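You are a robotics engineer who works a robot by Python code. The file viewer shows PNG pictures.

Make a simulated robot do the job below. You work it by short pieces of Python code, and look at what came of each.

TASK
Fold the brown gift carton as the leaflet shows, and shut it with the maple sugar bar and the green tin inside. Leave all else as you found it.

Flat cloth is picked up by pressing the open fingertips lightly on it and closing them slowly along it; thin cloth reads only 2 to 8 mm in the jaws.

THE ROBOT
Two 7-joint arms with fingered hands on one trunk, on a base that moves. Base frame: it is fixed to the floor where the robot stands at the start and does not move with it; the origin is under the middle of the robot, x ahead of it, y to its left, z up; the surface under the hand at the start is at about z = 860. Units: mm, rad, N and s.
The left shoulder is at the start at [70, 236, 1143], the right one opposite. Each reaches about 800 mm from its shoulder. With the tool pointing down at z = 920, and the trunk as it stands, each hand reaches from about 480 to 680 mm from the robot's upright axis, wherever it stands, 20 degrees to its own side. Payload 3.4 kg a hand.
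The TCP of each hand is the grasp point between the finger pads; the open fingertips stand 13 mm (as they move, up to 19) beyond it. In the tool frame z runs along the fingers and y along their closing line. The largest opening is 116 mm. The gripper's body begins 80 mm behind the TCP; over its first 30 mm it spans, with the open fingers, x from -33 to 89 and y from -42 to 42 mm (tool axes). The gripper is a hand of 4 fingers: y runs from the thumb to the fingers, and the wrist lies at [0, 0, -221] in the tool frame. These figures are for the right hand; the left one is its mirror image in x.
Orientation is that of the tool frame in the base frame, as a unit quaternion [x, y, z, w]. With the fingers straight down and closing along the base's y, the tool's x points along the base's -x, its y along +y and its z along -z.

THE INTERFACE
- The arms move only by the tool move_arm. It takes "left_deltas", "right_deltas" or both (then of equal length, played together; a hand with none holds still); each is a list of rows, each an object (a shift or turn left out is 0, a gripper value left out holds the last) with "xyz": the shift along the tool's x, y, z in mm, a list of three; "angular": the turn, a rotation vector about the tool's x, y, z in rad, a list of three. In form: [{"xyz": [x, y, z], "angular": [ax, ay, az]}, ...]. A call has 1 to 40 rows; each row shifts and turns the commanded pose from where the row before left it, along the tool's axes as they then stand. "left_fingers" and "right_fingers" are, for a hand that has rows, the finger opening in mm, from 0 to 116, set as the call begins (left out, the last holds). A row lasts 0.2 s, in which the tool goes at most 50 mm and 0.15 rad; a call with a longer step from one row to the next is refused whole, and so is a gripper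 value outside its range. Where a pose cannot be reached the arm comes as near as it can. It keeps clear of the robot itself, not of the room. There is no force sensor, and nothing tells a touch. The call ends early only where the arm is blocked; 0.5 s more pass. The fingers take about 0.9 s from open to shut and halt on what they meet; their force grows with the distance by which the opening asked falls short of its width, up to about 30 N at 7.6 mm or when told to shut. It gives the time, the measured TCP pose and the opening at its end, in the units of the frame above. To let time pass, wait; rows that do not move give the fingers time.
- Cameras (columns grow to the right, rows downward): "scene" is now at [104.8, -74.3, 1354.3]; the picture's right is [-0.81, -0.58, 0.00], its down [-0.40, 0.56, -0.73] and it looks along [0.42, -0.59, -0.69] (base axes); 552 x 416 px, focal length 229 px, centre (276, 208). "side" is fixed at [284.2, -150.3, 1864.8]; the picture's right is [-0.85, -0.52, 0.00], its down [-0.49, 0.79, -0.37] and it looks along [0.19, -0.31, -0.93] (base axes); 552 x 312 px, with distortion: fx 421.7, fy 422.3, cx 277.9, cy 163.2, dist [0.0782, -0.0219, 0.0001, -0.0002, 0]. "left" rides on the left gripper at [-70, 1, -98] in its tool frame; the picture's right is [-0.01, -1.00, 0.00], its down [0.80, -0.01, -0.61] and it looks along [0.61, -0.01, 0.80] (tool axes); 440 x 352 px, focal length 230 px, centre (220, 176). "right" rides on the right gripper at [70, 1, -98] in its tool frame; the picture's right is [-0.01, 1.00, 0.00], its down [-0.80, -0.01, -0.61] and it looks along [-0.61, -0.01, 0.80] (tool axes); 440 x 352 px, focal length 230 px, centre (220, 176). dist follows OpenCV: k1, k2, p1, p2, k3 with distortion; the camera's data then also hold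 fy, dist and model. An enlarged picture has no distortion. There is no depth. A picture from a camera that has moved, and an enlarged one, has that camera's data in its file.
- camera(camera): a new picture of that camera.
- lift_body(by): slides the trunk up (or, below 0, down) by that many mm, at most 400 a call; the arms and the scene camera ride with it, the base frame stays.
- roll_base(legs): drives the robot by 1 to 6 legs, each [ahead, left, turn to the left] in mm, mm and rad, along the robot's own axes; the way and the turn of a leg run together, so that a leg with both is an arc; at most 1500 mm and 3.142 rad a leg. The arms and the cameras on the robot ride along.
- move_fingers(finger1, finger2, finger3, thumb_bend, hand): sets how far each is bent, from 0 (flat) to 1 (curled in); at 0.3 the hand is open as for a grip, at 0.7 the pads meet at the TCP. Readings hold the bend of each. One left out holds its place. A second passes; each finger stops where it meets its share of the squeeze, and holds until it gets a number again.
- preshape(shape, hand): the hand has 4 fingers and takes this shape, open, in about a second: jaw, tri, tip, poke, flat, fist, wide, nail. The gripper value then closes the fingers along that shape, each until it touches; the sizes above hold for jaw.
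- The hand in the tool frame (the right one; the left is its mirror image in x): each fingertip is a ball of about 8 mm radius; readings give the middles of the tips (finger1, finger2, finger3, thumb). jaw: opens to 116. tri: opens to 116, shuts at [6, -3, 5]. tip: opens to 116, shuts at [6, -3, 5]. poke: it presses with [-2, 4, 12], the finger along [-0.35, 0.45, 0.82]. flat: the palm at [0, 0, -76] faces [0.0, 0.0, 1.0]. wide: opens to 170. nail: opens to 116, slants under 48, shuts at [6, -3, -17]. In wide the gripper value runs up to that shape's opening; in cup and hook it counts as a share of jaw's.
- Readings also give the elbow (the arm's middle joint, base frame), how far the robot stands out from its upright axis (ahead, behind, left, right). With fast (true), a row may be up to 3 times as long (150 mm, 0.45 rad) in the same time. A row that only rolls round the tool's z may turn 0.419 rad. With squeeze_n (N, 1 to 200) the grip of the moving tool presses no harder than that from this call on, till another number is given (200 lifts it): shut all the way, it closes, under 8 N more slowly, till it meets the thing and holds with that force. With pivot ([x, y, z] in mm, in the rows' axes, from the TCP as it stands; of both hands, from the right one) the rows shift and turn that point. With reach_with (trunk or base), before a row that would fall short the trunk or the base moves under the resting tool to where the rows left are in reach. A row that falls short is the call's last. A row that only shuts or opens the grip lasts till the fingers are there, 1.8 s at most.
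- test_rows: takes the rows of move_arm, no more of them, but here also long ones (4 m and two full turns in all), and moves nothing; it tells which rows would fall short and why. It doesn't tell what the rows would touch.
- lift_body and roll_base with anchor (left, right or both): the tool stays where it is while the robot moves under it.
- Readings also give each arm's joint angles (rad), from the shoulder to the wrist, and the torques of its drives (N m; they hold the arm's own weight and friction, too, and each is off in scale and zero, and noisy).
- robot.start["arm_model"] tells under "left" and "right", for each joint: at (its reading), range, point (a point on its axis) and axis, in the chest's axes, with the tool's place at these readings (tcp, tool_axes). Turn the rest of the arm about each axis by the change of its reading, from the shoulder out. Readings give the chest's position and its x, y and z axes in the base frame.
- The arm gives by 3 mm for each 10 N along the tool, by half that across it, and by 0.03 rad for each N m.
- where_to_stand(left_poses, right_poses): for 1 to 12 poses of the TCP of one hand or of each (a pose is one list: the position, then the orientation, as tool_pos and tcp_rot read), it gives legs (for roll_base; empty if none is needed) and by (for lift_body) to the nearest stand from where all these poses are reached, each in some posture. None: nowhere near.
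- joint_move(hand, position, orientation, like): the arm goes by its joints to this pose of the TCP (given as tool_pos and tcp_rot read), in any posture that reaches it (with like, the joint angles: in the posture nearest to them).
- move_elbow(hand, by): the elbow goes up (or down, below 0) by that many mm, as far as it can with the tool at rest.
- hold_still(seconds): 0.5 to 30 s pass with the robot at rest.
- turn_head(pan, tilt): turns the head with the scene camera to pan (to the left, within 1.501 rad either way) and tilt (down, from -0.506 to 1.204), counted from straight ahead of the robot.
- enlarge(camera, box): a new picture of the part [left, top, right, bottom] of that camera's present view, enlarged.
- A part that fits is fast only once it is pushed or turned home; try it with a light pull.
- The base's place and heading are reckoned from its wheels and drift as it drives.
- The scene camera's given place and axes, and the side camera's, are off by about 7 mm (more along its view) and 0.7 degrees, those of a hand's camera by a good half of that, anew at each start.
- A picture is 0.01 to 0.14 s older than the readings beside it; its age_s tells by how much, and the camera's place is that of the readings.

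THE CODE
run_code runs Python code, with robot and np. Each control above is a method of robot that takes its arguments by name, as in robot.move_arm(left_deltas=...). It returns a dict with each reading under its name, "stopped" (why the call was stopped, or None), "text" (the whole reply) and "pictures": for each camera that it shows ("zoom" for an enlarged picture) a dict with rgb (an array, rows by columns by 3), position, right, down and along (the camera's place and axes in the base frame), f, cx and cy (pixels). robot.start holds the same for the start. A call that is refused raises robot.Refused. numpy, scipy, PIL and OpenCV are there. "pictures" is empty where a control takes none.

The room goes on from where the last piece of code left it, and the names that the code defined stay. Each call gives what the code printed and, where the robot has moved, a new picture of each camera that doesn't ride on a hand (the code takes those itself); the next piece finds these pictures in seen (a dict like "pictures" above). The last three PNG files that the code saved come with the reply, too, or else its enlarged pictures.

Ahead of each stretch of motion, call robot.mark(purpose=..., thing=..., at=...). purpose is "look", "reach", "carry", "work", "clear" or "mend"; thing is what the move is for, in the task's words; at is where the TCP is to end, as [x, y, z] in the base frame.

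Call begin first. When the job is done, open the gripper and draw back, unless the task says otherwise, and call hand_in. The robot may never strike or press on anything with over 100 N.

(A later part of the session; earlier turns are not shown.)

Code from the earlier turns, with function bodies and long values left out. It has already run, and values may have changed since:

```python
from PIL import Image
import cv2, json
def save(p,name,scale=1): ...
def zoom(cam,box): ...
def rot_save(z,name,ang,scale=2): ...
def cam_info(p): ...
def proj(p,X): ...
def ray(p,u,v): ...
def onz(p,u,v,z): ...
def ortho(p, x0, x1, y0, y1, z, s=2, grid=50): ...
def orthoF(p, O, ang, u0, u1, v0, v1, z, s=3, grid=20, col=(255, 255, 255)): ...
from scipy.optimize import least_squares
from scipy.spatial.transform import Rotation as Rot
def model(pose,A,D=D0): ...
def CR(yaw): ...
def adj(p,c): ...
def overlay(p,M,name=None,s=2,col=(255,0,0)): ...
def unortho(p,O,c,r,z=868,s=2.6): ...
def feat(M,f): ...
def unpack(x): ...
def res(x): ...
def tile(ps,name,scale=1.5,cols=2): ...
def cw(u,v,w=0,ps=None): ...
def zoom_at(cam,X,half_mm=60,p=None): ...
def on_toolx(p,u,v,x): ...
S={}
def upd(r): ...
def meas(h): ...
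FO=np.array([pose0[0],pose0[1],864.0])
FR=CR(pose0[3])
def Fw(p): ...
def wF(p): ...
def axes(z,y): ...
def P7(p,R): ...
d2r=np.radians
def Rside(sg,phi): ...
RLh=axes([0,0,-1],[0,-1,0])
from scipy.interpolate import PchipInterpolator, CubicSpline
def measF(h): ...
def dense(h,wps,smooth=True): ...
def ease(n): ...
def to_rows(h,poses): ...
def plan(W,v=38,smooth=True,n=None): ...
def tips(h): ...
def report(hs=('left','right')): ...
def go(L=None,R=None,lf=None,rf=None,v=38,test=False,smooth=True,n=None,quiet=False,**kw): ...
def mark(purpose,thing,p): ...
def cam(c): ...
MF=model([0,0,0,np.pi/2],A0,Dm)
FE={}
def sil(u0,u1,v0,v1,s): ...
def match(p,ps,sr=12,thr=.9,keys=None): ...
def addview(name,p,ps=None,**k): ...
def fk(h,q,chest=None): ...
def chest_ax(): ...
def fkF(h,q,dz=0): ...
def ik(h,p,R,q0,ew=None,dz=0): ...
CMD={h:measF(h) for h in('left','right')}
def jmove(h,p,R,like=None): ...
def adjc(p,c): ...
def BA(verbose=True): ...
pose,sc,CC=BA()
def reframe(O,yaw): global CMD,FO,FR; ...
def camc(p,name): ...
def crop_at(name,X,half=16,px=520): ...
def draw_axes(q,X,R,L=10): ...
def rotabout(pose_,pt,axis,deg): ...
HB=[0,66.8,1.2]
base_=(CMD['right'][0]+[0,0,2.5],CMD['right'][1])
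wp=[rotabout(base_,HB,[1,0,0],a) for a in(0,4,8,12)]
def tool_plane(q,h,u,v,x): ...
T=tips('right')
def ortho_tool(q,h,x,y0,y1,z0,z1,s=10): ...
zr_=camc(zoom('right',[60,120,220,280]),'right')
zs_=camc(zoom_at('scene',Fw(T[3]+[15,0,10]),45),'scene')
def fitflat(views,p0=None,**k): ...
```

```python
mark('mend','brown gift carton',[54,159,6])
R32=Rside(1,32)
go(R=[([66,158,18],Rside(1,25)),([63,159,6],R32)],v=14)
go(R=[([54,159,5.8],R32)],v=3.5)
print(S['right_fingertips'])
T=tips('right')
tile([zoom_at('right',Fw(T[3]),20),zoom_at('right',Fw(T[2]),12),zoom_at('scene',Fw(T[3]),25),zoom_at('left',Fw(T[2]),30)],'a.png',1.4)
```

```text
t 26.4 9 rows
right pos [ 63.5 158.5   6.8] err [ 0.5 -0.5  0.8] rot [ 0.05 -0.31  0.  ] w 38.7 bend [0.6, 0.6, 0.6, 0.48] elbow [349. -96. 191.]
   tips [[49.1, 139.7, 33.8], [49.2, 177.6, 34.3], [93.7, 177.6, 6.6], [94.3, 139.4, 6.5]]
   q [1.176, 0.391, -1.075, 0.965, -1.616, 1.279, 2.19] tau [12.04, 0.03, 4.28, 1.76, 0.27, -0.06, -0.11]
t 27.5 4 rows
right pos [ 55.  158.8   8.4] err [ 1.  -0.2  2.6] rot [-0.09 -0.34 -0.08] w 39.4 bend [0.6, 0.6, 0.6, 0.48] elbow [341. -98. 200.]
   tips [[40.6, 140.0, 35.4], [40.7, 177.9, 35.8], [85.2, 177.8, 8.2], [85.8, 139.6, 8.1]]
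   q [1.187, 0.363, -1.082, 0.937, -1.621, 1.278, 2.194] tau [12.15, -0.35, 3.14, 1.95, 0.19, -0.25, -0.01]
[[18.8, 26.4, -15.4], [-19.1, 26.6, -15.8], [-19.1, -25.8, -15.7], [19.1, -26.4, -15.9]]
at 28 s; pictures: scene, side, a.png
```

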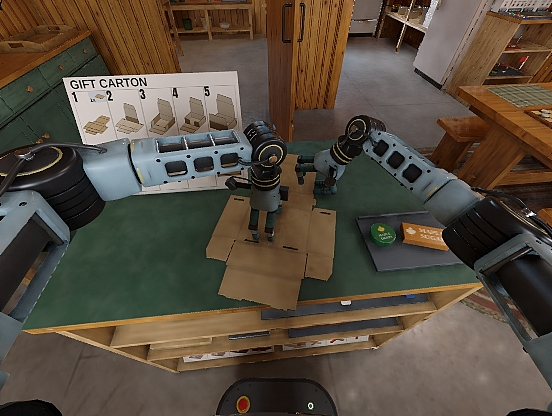

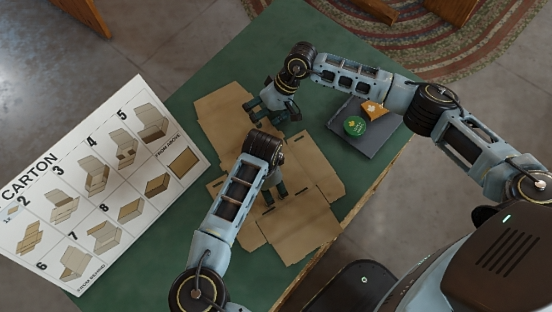

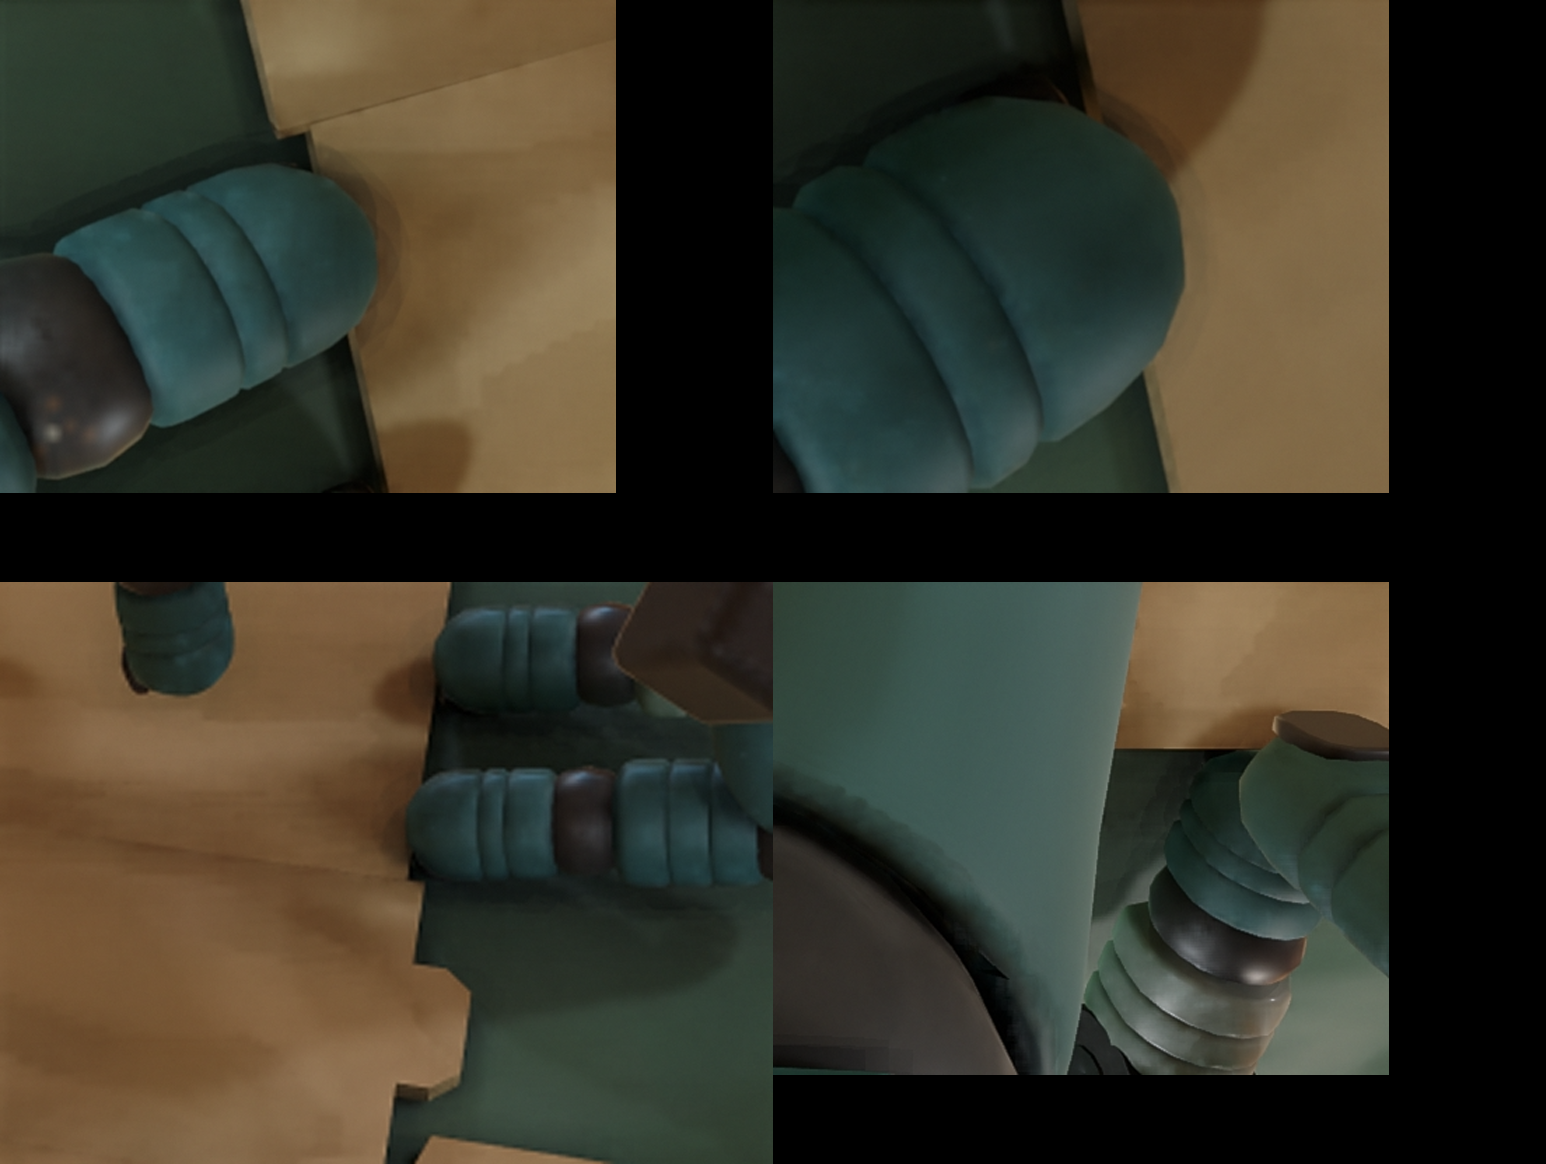

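```python
mark('work','brown gift carton',[50,159,6])
go(R=[([49.5,159,6],R32)],v=2.5)
print(S['right_fingertips'])
T=tips('right')
def br(p,a=2.0): return cv2.convertScaleAbs(p['rgb'],alpha=a)
tile([br(zoom_at('right',Fw(T[3]+[-4,0,-6]),12)),br(zoom_at('right',Fw(T[2]+[-4,0,-6]),12)),br(zoom_at('scene',Fw(T[3]),25)),br(zoom_at('left',Fw(T[2]),30))],'a.png',1.4)
```

```text
t 28.5 2 rows
right pos [ 53.6 160.    8.6] err [4.1 1.  2.6] rot [-0.06 -0.45 -0.08] w 40.2 bend [0.6, 0.6, 0.6, 0.48] elbow [338. -94. 199.]
   tips [[39.1, 141.3, 35.6], [39.2, 179.2, 36.0], [84.5, 179.2, 7.5], [84.5, 140.3, 7.5]]
   q [1.194, 0.349, -1.084, 0.92, -1.623, 1.278, 2.194] tau [12.0, -2.02, 3.62, 2.51, 0.55, -0.61, 0.01]
[[18.8, 26.4, -15.4], [-19.1, 26.6, -15.8], [-19.2, -26.9, -15.2], [19.7, -27.0, -15.2]]
at 29 s; pictures: scene, side, a.png
```

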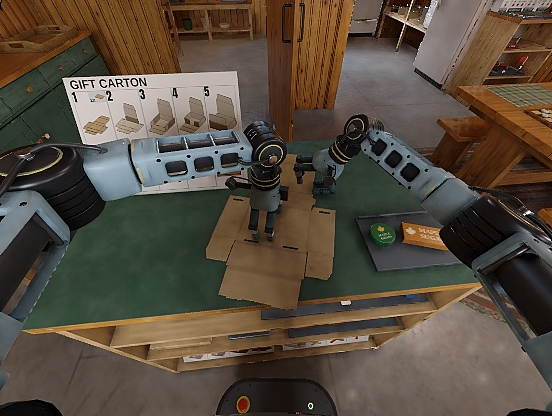

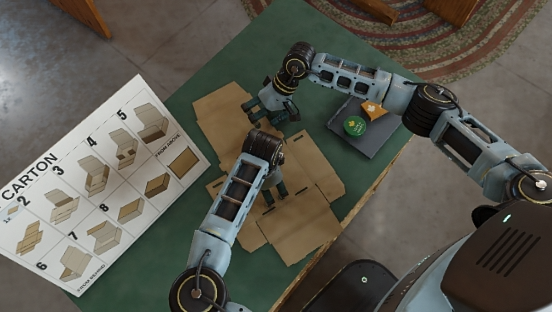

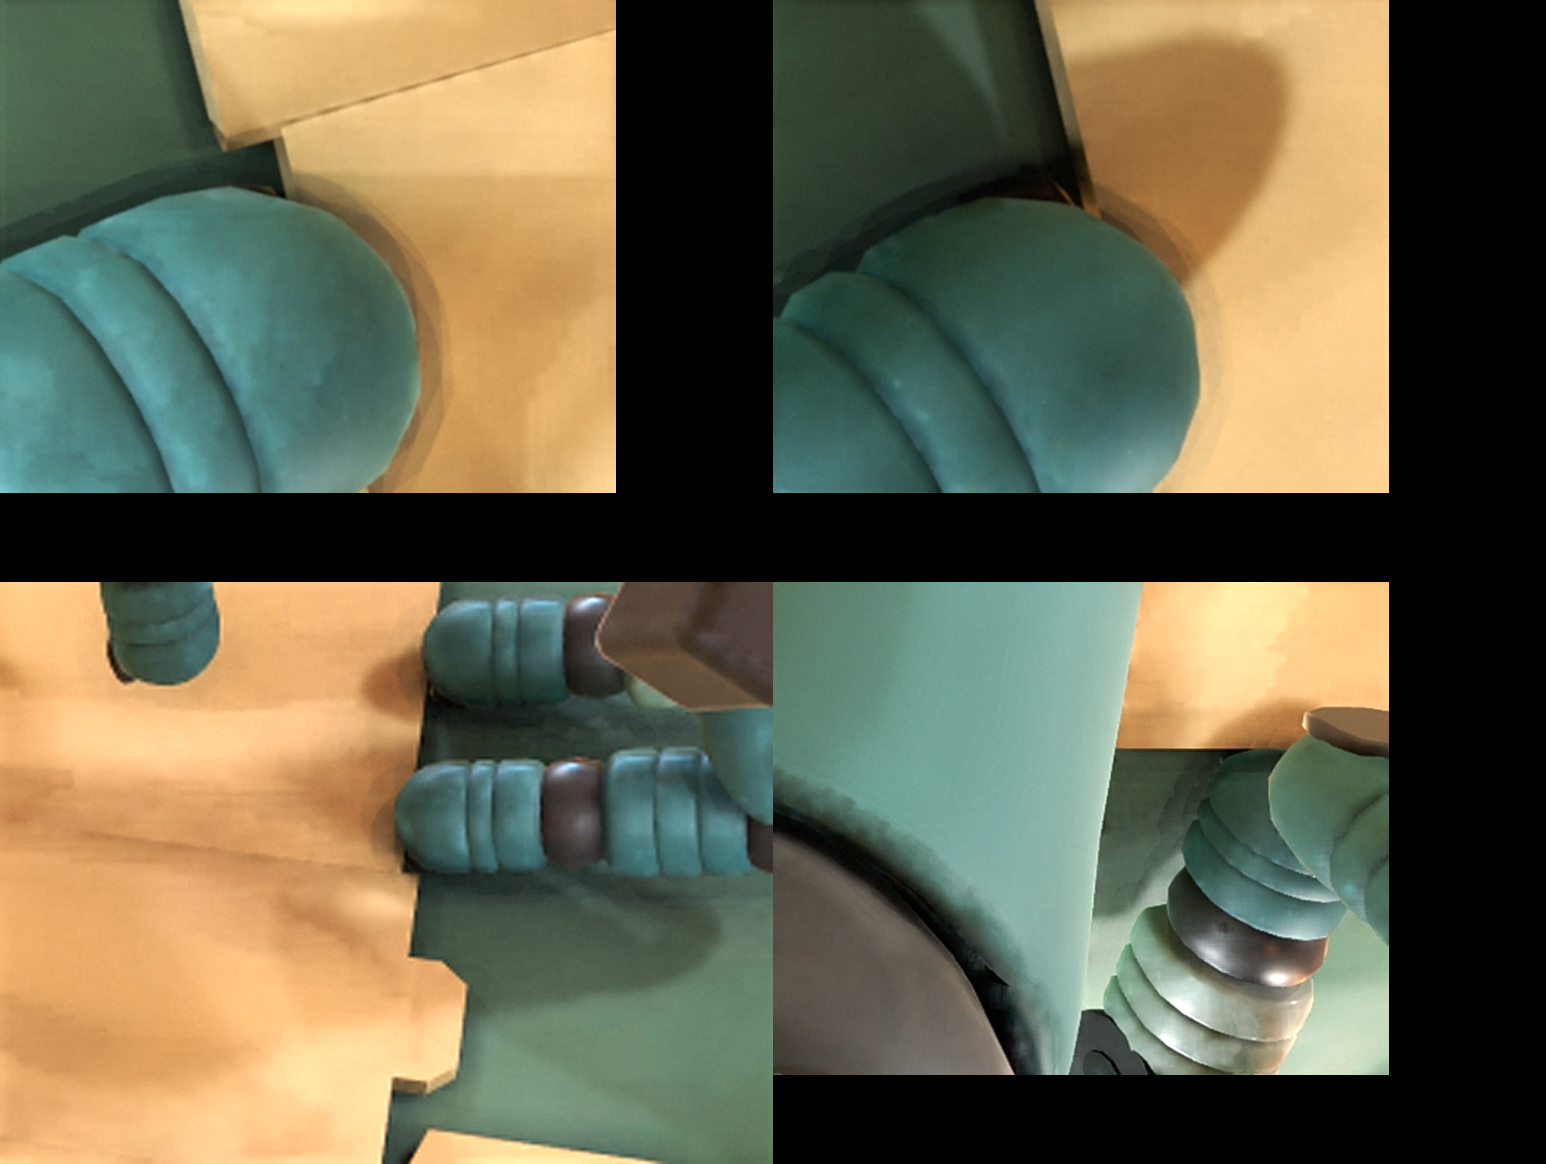

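```python
base_=(CMD['right'][0]+[0,0,2.0],CMD['right'][1])
wp=[rotabout(base_,HB,[1,0,0],a) for a in(0,3,6,10)]
mark('work','brown gift carton',wp[-1][0])
go(R=wp,L=[([-20,-1,10],RLh)],v=5)
print(S['right_fingertips'])
T=tips('right')
tile([cam('right'),zoom_at('scene',Fw([40,150,20]),110),zoom_at('scene',Fw(T[3]),25),br(zoom_at('right',Fw(T[2]),15))],'a.png',1.4)
```

```text
t 30.7 7 rows
left pos [-22.3  -0.1  14.3] err [-2.3  0.9  4.3] rot [ 0.04 -0.16  0.06] w 73.2 bend [0.45, 0.45, 0.44, 0.45] elbow [-253. -203.  269.]
   tips [[-41.6, -45.5, 10.1], [-3.3, -44.8, 10.1], [-3.6, 45.1, 10.1], [-41.1, 44.8, 10.3]]
   q [1.527, 0.316, -1.655, 1.473, -1.604, 1.468, 0.955] tau [6.22, -0.62, 3.55, -0.29, 0.19, -0.07, -0.07]
right pos [ 50.  156.6  23.2] err [ 0.5  0.2 -0.7] rot [-0.12  0.17 -0.11] w 39.6 bend [0.6, 0.6, 0.6, 0.48] elbow [ 374. -106.  191.]
   tips [[35.8, 133.5, 46.7], [36.0, 170.7, 53.6], [81.2, 175.1, 26.6], [81.4, 138.1, 18.9]]
   q [1.154, 0.476, -1.105, 1.211, -1.733, 1.155, 2.309] tau [13.36, 0.42, 5.66, 1.86, 0.17, -0.31, -0.06]
[[18.8, 26.4, -15.4], [-19.1, 26.6, -15.8], [-18.9, -26.3, -16.7], [18.9, -27.2, -15.8]]
at 31 s; pictures: scene, side, a.png
```

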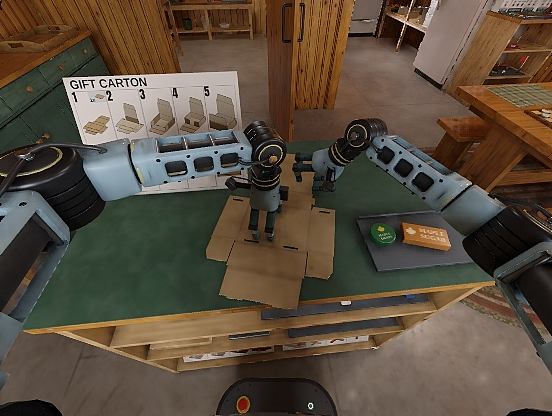

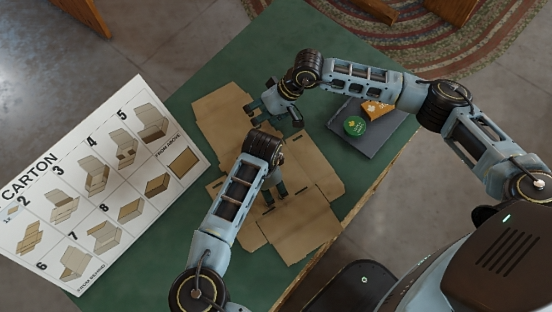

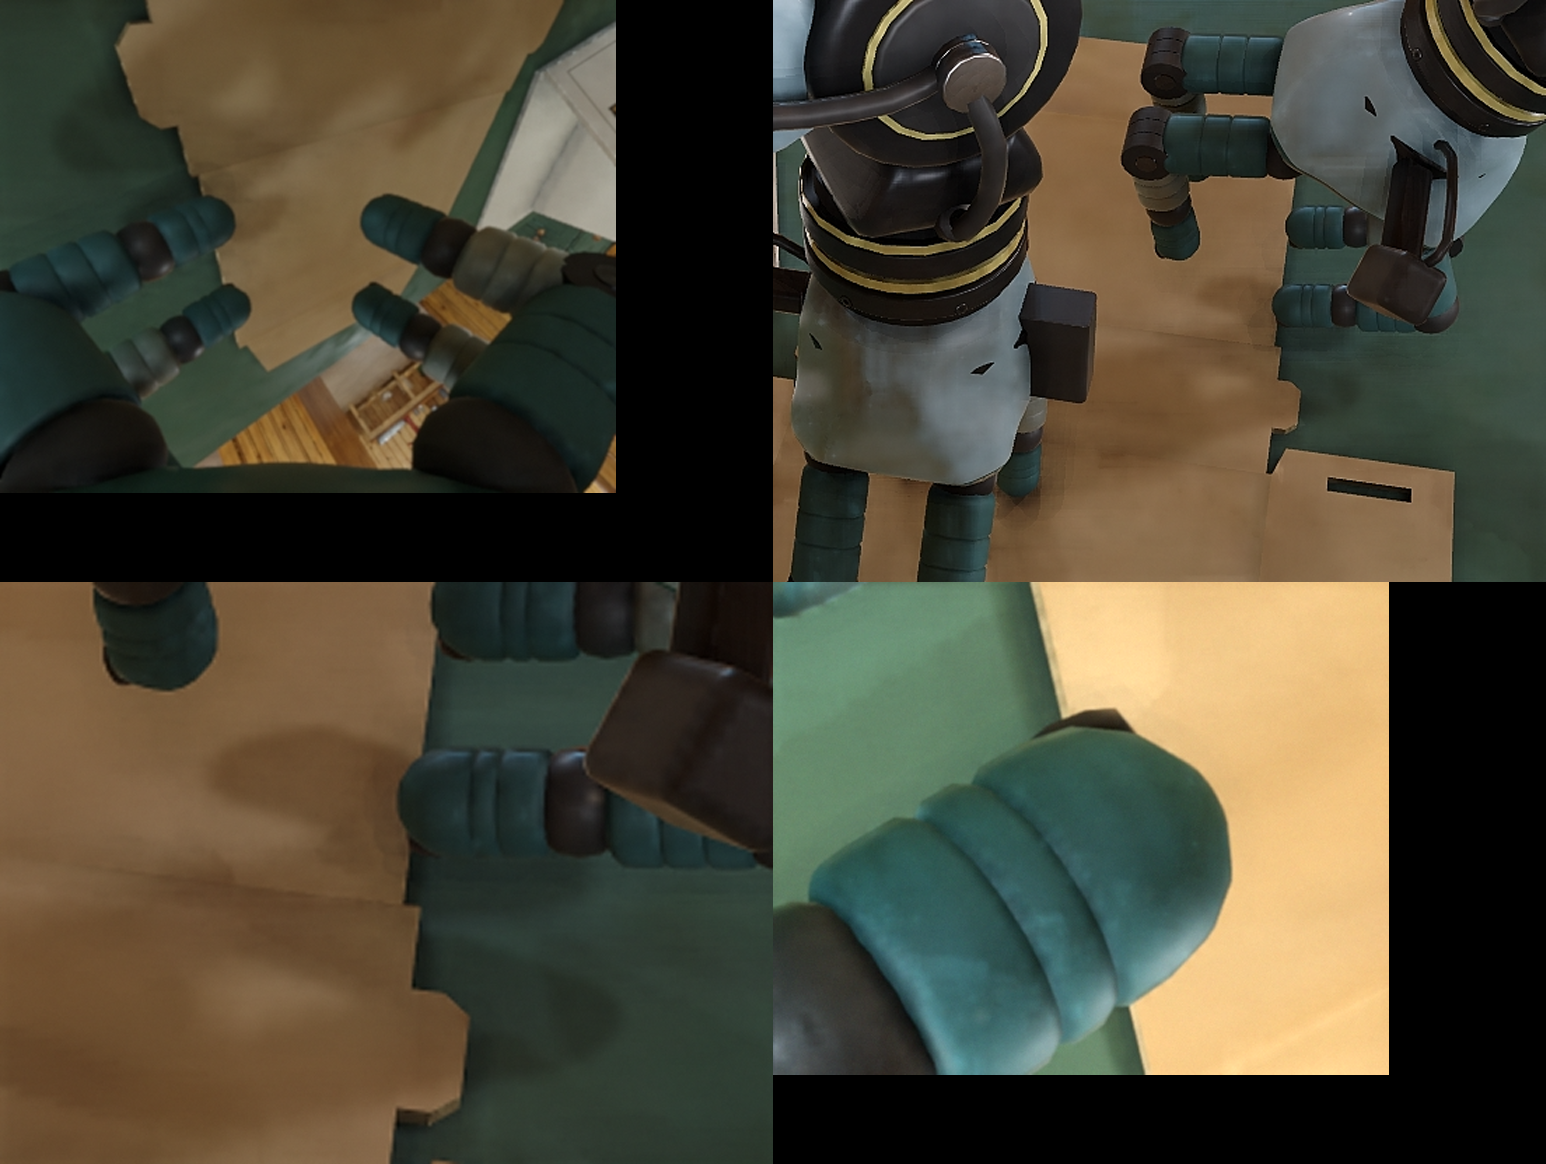

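```python
pose=fitflat([('scene',zoom('scene',[190,140,360,320])),('left',cam('left')),('right',cam('right'))],sr=10)
sv=camc(cam('scene'),'scene'); 
TA=d2r(-9.3); 
z1=camc(zoom('scene',[60,130,290,340]),'scene'); z2=camc(zoom('scene',[270,130,520,340]),'scene')
a=orthoF(z1,FO[:2],TA,-500,0,-260,260,FO[2],1.6,50); b=orthoF(z2,FO[:2],TA,0,500,-260,260,FO[2],1.6,50)
Image.fromarray(np.hstack([a,b])).save('a.png')
# side camera, moved into the present reckoning
p0s=np.array([478.869,-438.453,862.877,-0.479]); p1s=np.array([478.519,-443.999,862.877,-0.485])
def side_now(p):
    q=adjc(p,CC['side']); Q=Rot.from_rotvec([0,0,p1s[3]-p0s[3]]).as_matrix(); q=dict(q)
    q['position']=p1s[:3]+Q@(q['position']-p0s[:3])
    for k in('right','down','along'): q[k]=Q@q[k]
    return q
Image.fromarray(orthoF(side_now(robot.start['pictures']['side']),FO[:2],TA,-500,550,-260,400,FO[2],1.5,50)).save('b.png')
```

```text
n 15 med 0.32 at [-1.6  0.5  2.3] yaw 1.5
at 31 s; pictures: a.png, b.png
```

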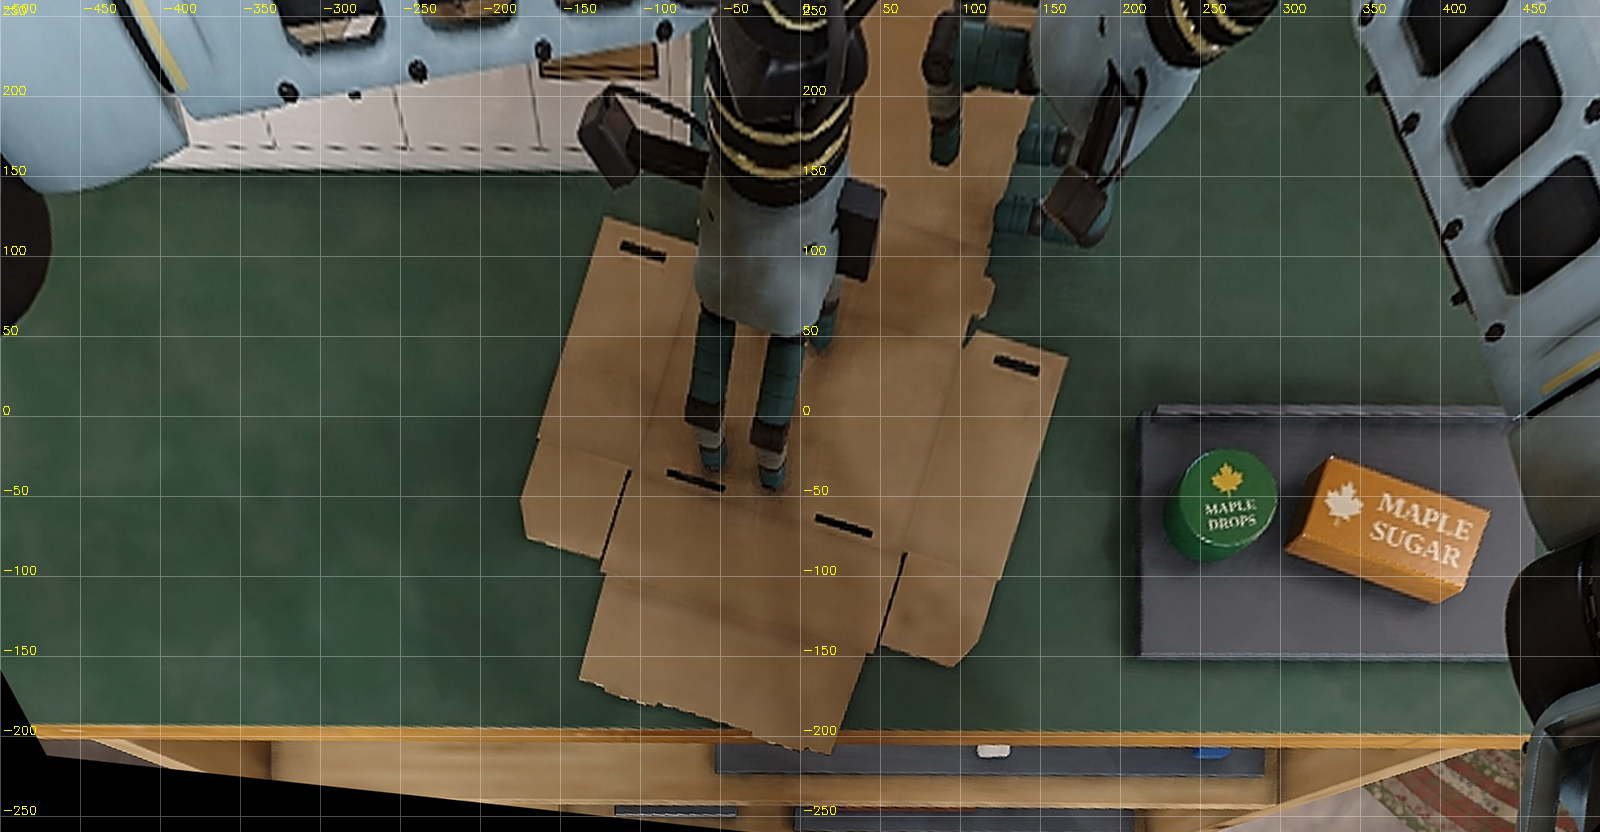

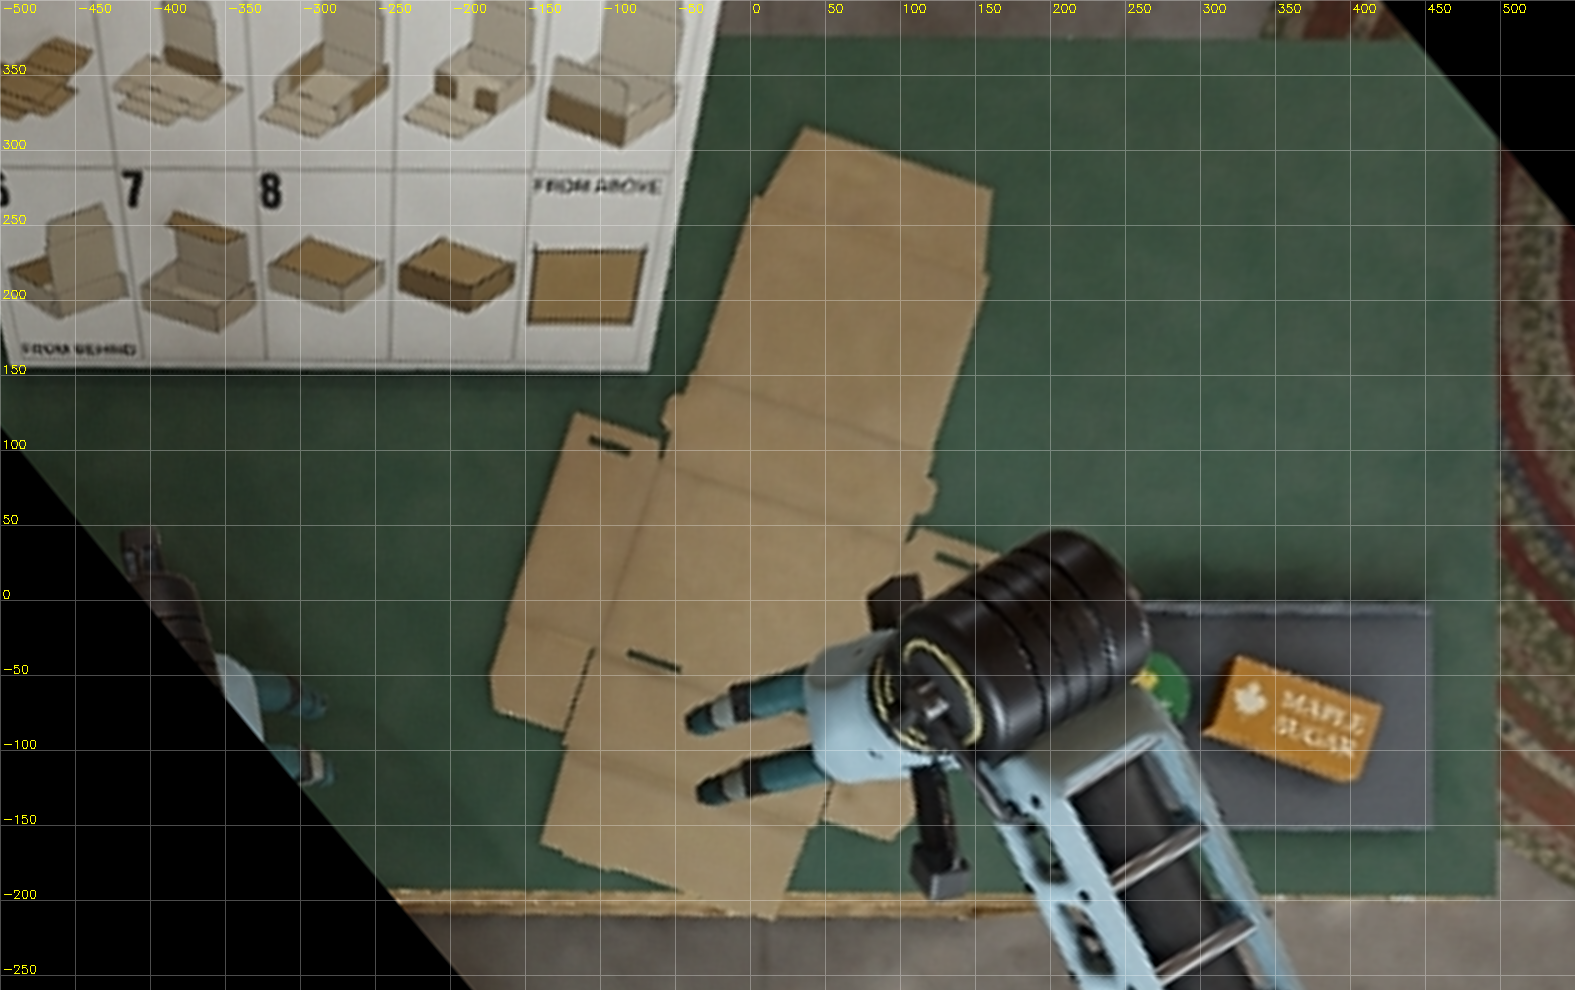

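```python
TA=d2r(-9.5)
def to_carton(ps): # carton frame -> F: rotation, origin (w=0 on the table)
    return FR.T@CR(ps[3]), wF([ps[0],ps[1],FO[2]])
reframe(FO,TA)
Rc,Oc=to_carton(pose); print(Oc,np.degrees(np.arctan2(Rc[0,1],Rc[1,1])), CMD['left'][0],CMD['right'][0],wF(S['chest position']))
def Rz(deg): return Rot.from_euler('z',deg,degrees=True).as_matrix()
outline=np.concatenate([np.linspace(P[i],P[(i+1)%len(P)],15) for k,P in MF.items() for i in range(len(P))])*sc
def dist_box(P,t0,t1,n0,n1): return np.hypot(np.maximum(0,np.maximum(t0-P[:,0],P[:,0]-t1)),np.maximum(0,np.maximum(n0-P[:,1],P[:,1]-n1))).min()
psi0=np.degrees(np.arctan2(Rc[0,1],Rc[1,1]))
way=[(Oc[0],Oc[1],psi0),(-12,-55,27),(-75,-110,46),(-128,-138,68),(-140,-147,90)]
W_=np.array(way); f=PchipInterpolator(np.arange(5),W_)
for s in np.linspace(0,4,17):
    t,n,ps_=f(s); P=outline@Rz(-ps_).T+[t,n,0]; print(round(s,2),round(t),round(n),round(ps_),'tray',round(dist_box(P,208,455,-153,-3)),'leaflet',round(dist_box(P,-510,-62,151,380)))
relL=(Rc.T@(CMD['left'][0]-Oc),Rc.T@CMD['left'][1]); relL[0][2]=11.3
def onC(c,rel): return np.array([c[0],c[1],0])+Rz(-c[2])@rel[0],Rz(-c[2])@rel[1]
def Rfwd(phi,roll=0): # right hand pointing away from the robot, fingers 1,2 below
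    return axes([0,np.sin(d2r(phi)),-np.cos(d2r(phi))],[0,-np.cos(d2r(phi)),-np.sin(d2r(phi))])@Rz(roll)
go(L=[onC(c,relL) for c in way[1:]],R=[([150,100,90],CMD['right'][1]),([130,-30,130],Rfwd(20))],test=True)
```

```text
[-1.408  0.955  0.   ] 16.793882113515824 [-19.303   5.33   10.   ] [ 96.108 132.967  23.907] [ -46.863 -480.341  282.323]
0.0 -1 1 17 tray 51 leaflet 16
0.25 -2 -13 19 tray 45 leaflet 25
0.5 -4 -27 21 tray 43 leaflet 35
0.75 -8 -41 24 tray 45 leaflet 45
1.0 -12 -55 27 tray 49 leaflet 56
1.25 -22 -70 31 tray 59 leaflet 65
1.5 -39 -85 36 tray 70 leaflet 74
1.75 -58 -99 41 tray 56 leaflet 84
2.0 -75 -110 46 tray 44 leaflet 96
2.25 -90 -119 51 tray 29 leaflet 102
2.5 -106 -127 57 tray 19 leaflet 108
2.75 -120 -133 62 tray 23 leaflet 113
3.0 -128 -138 68 tray 25 leaflet 119
3.25 -133 -141 74 tray 26 leaflet 125
3.5 -136 -144 79 tray 28 leaflet 132
3.75 -139 -146 84 tray 36 leaflet 139
4.0 -140 -147 90 tray 39 leaflet 147
19 rows: every row is in reach
left fingertips at the last pose, as now bent (base frame): [[403.0, -242.0, 867.0], [366.0, -235.0, 867.0], [348.0, -323.0, 866.0], [385.0, -331.0, 867.0]]
right fingertips at the last pose, as now bent (base frame): [[395.0, -581.0, 997.0], [401.0, -543.0, 997.0], [450.0, -551.0, 1015.0], [444.0, -589.0, 1015.0]]
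at 31 s; pictures: scene, side
```

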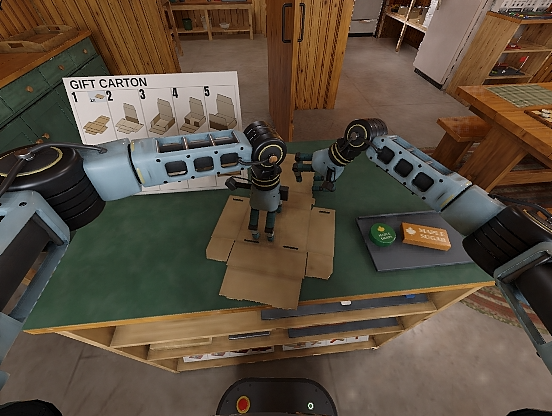

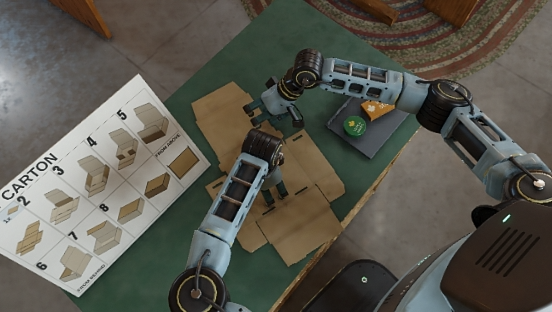

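```python
mark('carry','brown gift carton',onC(way[1],relL)[0])
go(L=[onC(way[1],relL)],R=[([150,110,85],Rz(25)@CMD['right'][1]),([165,20,120],Rfwd(20))],v=36)
def pose_from(c): return np.array([*Fw([c[0],c[1],2.3]),TA-d2r(c[2])])
pose=fitflat([('scene',zoom('scene',[150,140,380,340])),('left',cam('left'))],p0=pose_from(way[1]),sr=14)
```

```text
t 34.7 17 rows
left pos [-30.8 -45.7  15.9] err [-1.9  1.8  4.6] rot [-0.15 -0.39  0.11] w 74.0 bend [0.44, 0.45, 0.45, 0.44] elbow [-327. -116.  268.]
   tips [[-69.1, -76.1, 10.7], [-35.4, -93.5, 10.3], [7.2, -14.9, 11.8], [-26.0, 2.6, 11.2]]
   q [1.531, 0.412, -1.662, 1.73, -1.621, 1.463, 0.941] tau [6.26, -0.5, 4.86, -0.74, 0.47, 0.28, -0.09]
right pos [165.   19.8 120.4] err [-0.  -0.2  0.4] rot [ 0.08  0.2  -0.02] w 39.6 bend [0.6, 0.6, 0.6, 0.48] elbow [ 392. -250.  257.]
   tips [[183.8, -10.3, 125.8], [145.9, -10.6, 126.2], [146.2, 38.8, 145.2], [184.0, 39.9, 144.5]]
   q [1.408, 0.791, -1.236, 1.897, -1.897, 1.606, 0.929] tau [10.21, 1.28, 6.39, 0.18, -0.29, -0.16, -0.06]
n 4 med 0.25 at [ -9.2 -42.6   2.3] yaw -24.78
at 35 s; pictures: scene, side, 190_zoom.png
```

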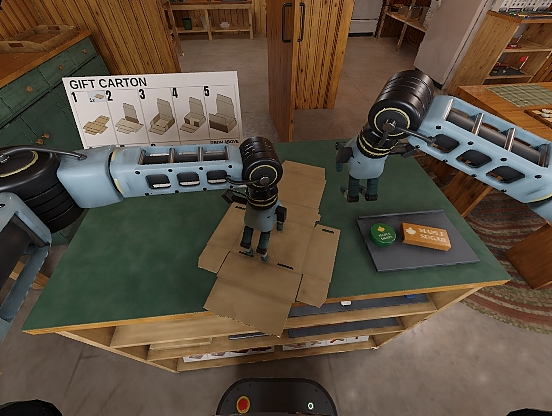

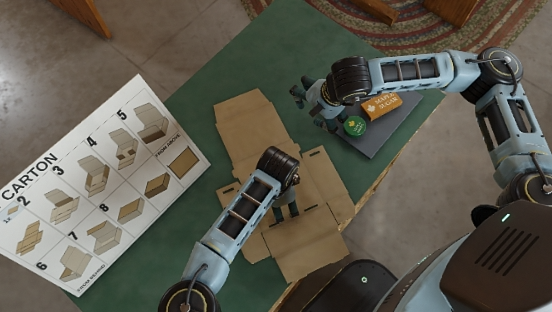

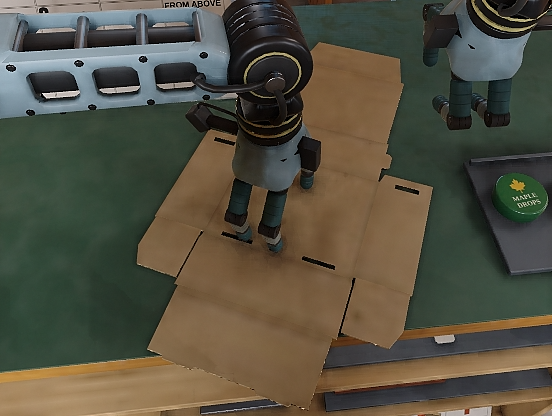

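```python
relL[0][2]=12.2
w2=[(-85,-110,42),(-160,-148,64)]
mark('carry','brown gift carton',onC(w2[-1],relL)[0])
go(L=[onC(c,relL) for c in w2],v=32)
Image.fromarray(orthoF(camc(zoom('scene',[90,150,380,370]),'scene'),FO[:2],TA,-420,280,-330,100,FO[2]+2.3,2,50)).save('a.png')
```

```text
t 37.0 9 rows
left pos [-168.1 -131.4   14.4] err [0.8 0.5 2.2] rot [-0.26 -0.32  0.07] w 73.2 bend [0.44, 0.44, 0.45, 0.45] elbow [-469. -189.  277.]
   tips [[-217.9, -133.1, 8.4], [-201.6, -167.7, 10.5], [-119.2, -129.6, 10.4], [-134.3, -95.9, 9.6]]
   q [1.562, 0.991, -1.745, 2.346, -1.7, 1.438, 0.333] tau [5.76, 0.4, 5.25, -1.34, -0.02, 0.67, -0.05]
at 37 s; pictures: scene, side, a.png
```

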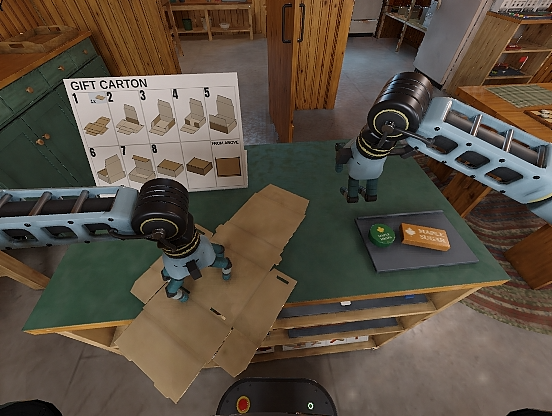

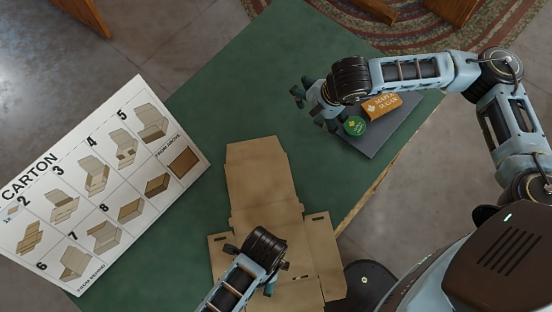

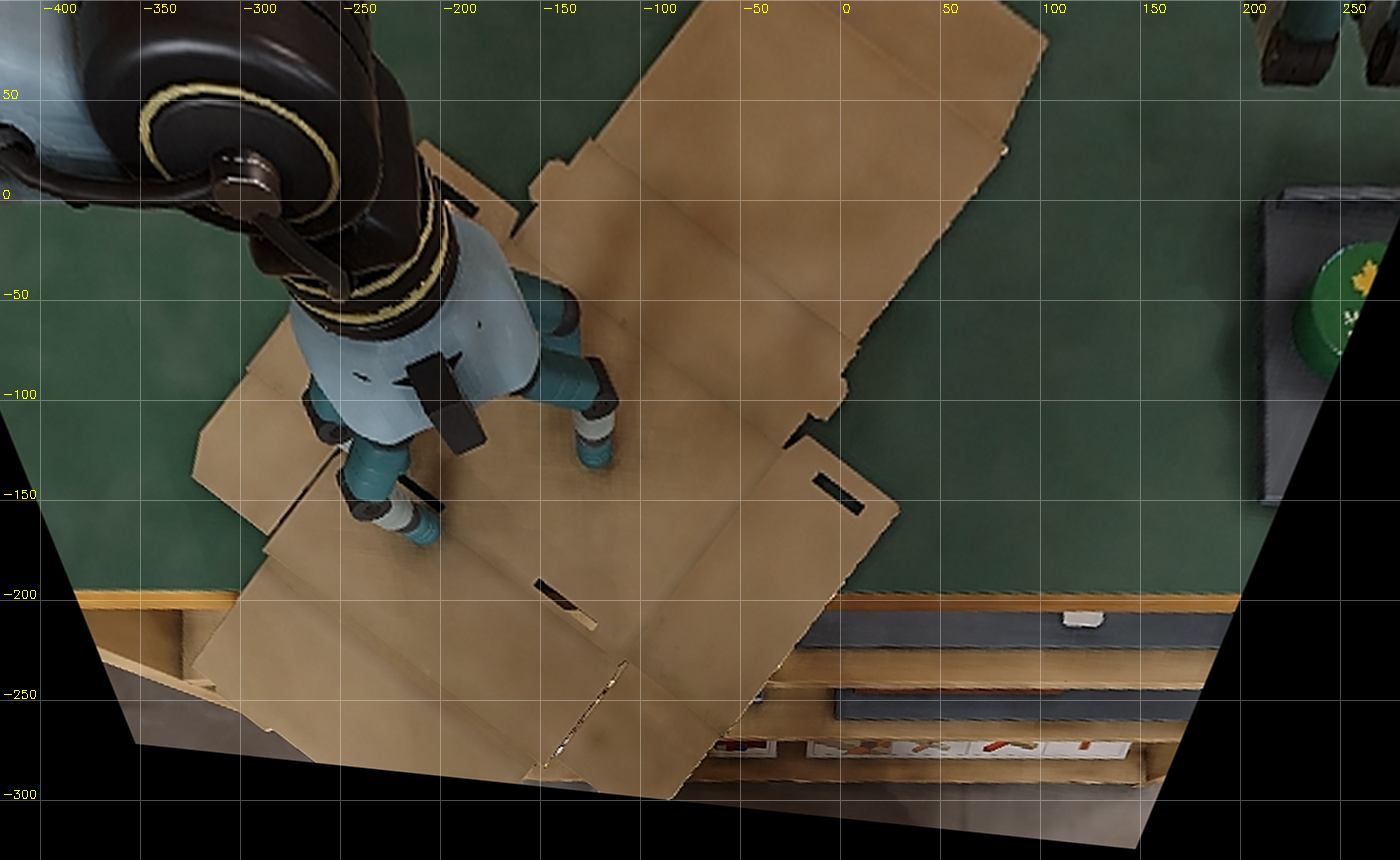

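```python
pose=fitflat([('scene',zoom('scene',[90,150,380,400])),('left',cam('left'))],p0=pose_from((-137,-126,37)),sr=10)
def c_from(ps): 
    o=wF(ps[:3]); return (o[0],o[1],np.degrees(TA-ps[3]))
c0=c_from(pose); print(c0)
def rel_of(c,pR): return Rz(c[2])@(pR[0]-[c[0],c[1],0]),Rz(c[2])@pR[1]
RRv=Rz(90)@Rfwd(0)     # in the carton's frame
relR=(np.array([-35,215,12.6]),RRv)
pR=onC(c0,relR); print(pR[0])
mark('reach','brown gift carton',pR[0])
upd(robot.preshape(shape='jaw',hand='right'))
go(R=[(pR[0]+[40,0,70],pR[1]),(pR[0]+[0,0,12],pR[1])],rf=30,v=36)
go(R=[pR],v=7)
```

```text
n 14 med 0.37 at [-137.6 -125.5    2.3] yaw -37.68
(np.float64(-137.5543373981796), np.float64(-125.51598004952385), np.float64(37.68482716693562))
[-33.82   66.028  12.6  ]
t 41.5 11 rows
right pos [-34.7  65.8  24.9] err [-0.9 -0.3  0.3] rot [ 0.03  0.11 -0.21] w 29.1 bend [0.6, 0.6, 0.6, 0.6] elbow [ 163. -168.  252.]
   tips [[-4.8, 66.5, 19.9], [-28.4, 36.0, 20.2], [-64.2, 65.1, 20.1], [-41.1, 95.0, 19.6]]
   q [1.426, -0.119, -1.436, 0.805, -1.78, 1.578, -0.112] tau [12.8, -0.1, 3.92, 0.36, -0.08, -0.06, -0.08]
t 42.2 2 rows
right pos [-34.2  66.9  17. ] err [-0.4  0.8  4.4] rot [ 0.14  0.08 -0.36] w 29.5 bend [0.6, 0.6, 0.6, 0.6] elbow [ 164. -166.  248.]
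   tips [[-4.2, 67.5, 12.0], [-27.9, 37.1, 12.2], [-63.6, 66.3, 12.2], [-40.5, 96.2, 11.7]]
   q [1.412, -0.12, -1.443, 0.792, -1.785, 1.56, -0.119] tau [9.18, -0.51, 1.87, 0.37, -0.09, -0.12, -0.12]
at 42 s; pictures: scene, side, 196_zoom.png
```

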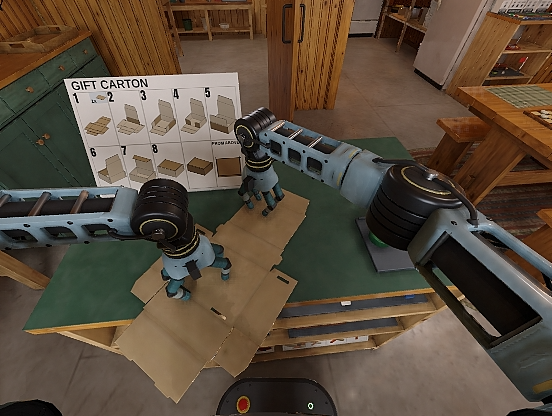

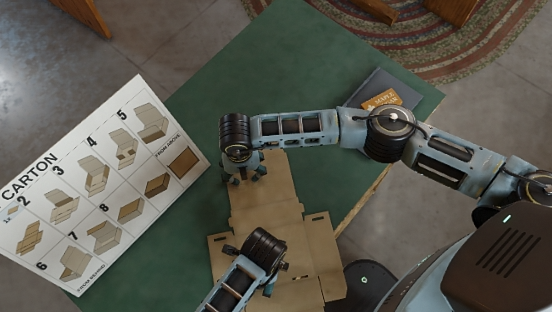

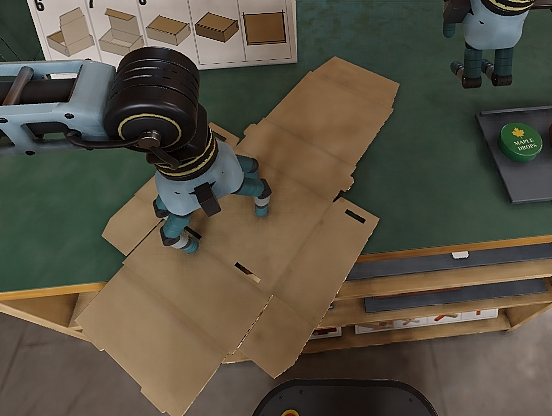

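```python
relL=rel_of(c0,CMD['left']); relL[0][2]=12.6; relR[0][2]=13.6
cs=[(-142,-131,51),(-146,-137,65),(-146,-143,79),(-143,-149,93)]
for c in cs:
    P=outline@Rz(-c[2]).T+[c[0],c[1],0]; print(round(dist_box(P,208,455,-153,-3)),onC(c,relL)[0],onC(c,relR)[0])
mark('carry','brown gift carton',onC(cs[-1],relR)[0])
go(L=[onC(c,relL) for c in cs],R=[onC(c,relR) for c in cs],v=30)
Image.fromarray(orthoF(camc(zoom('scene',[90,190,420,416]),'scene'),FO[:2],TA,-420,280,-330,100,FO[2]+2.3,2,50)).save('a.png')
```

```text
70 [-174.017 -129.98    12.6  ] [ 3.06  31.504 13.6  ]
46 [-176.819 -128.264   12.6  ] [ 34.065 -14.416  13.6  ]
38 [-173.791 -127.068   12.6  ] [ 58.372 -67.619  13.6  ]
39 [-166.111 -126.818   12.6  ] [  73.537 -125.3     13.6  ]
t 44.6 10 rows
left pos [-169.3 -124.7   14.5] err [-3.2  2.1  1.9] rot [-0.06 -0.34  0.33] w 71.3 bend [0.45, 0.45, 0.45, 0.45] elbow [-465. -188.  283.]
   tips [[-197.4, -85.5, 10.4], [-217.1, -118.9, 10.3], [-141.1, -163.6, 8.9], [-122.8, -129.6, 10.1]]
   q [1.604, 0.981, -1.775, 2.327, -1.679, 1.424, -0.637] tau [4.47, -0.83, 5.36, 0.21, 0.23, -0.32, -0.21]
right pos [  73.2 -125.9   14. ] err [-0.4 -0.6  0.4] rot [ 0.  0. -0.] w 30.7 bend [0.59, 0.59, 0.59, 0.6] elbow [ 356. -229.  213.]
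   tips [[90.9, -150.0, 9.0], [53.1, -147.6, 8.9], [56.3, -100.3, 10.2], [93.6, -103.9, 8.6]]
   q [1.236, 0.639, -1.393, 2.101, -1.817, 1.682, 1.365] tau [9.16, 1.18, 5.84, 0.57, -0.03, -0.01, -0.02]
at 45 s; pictures: scene, side, a.png
```

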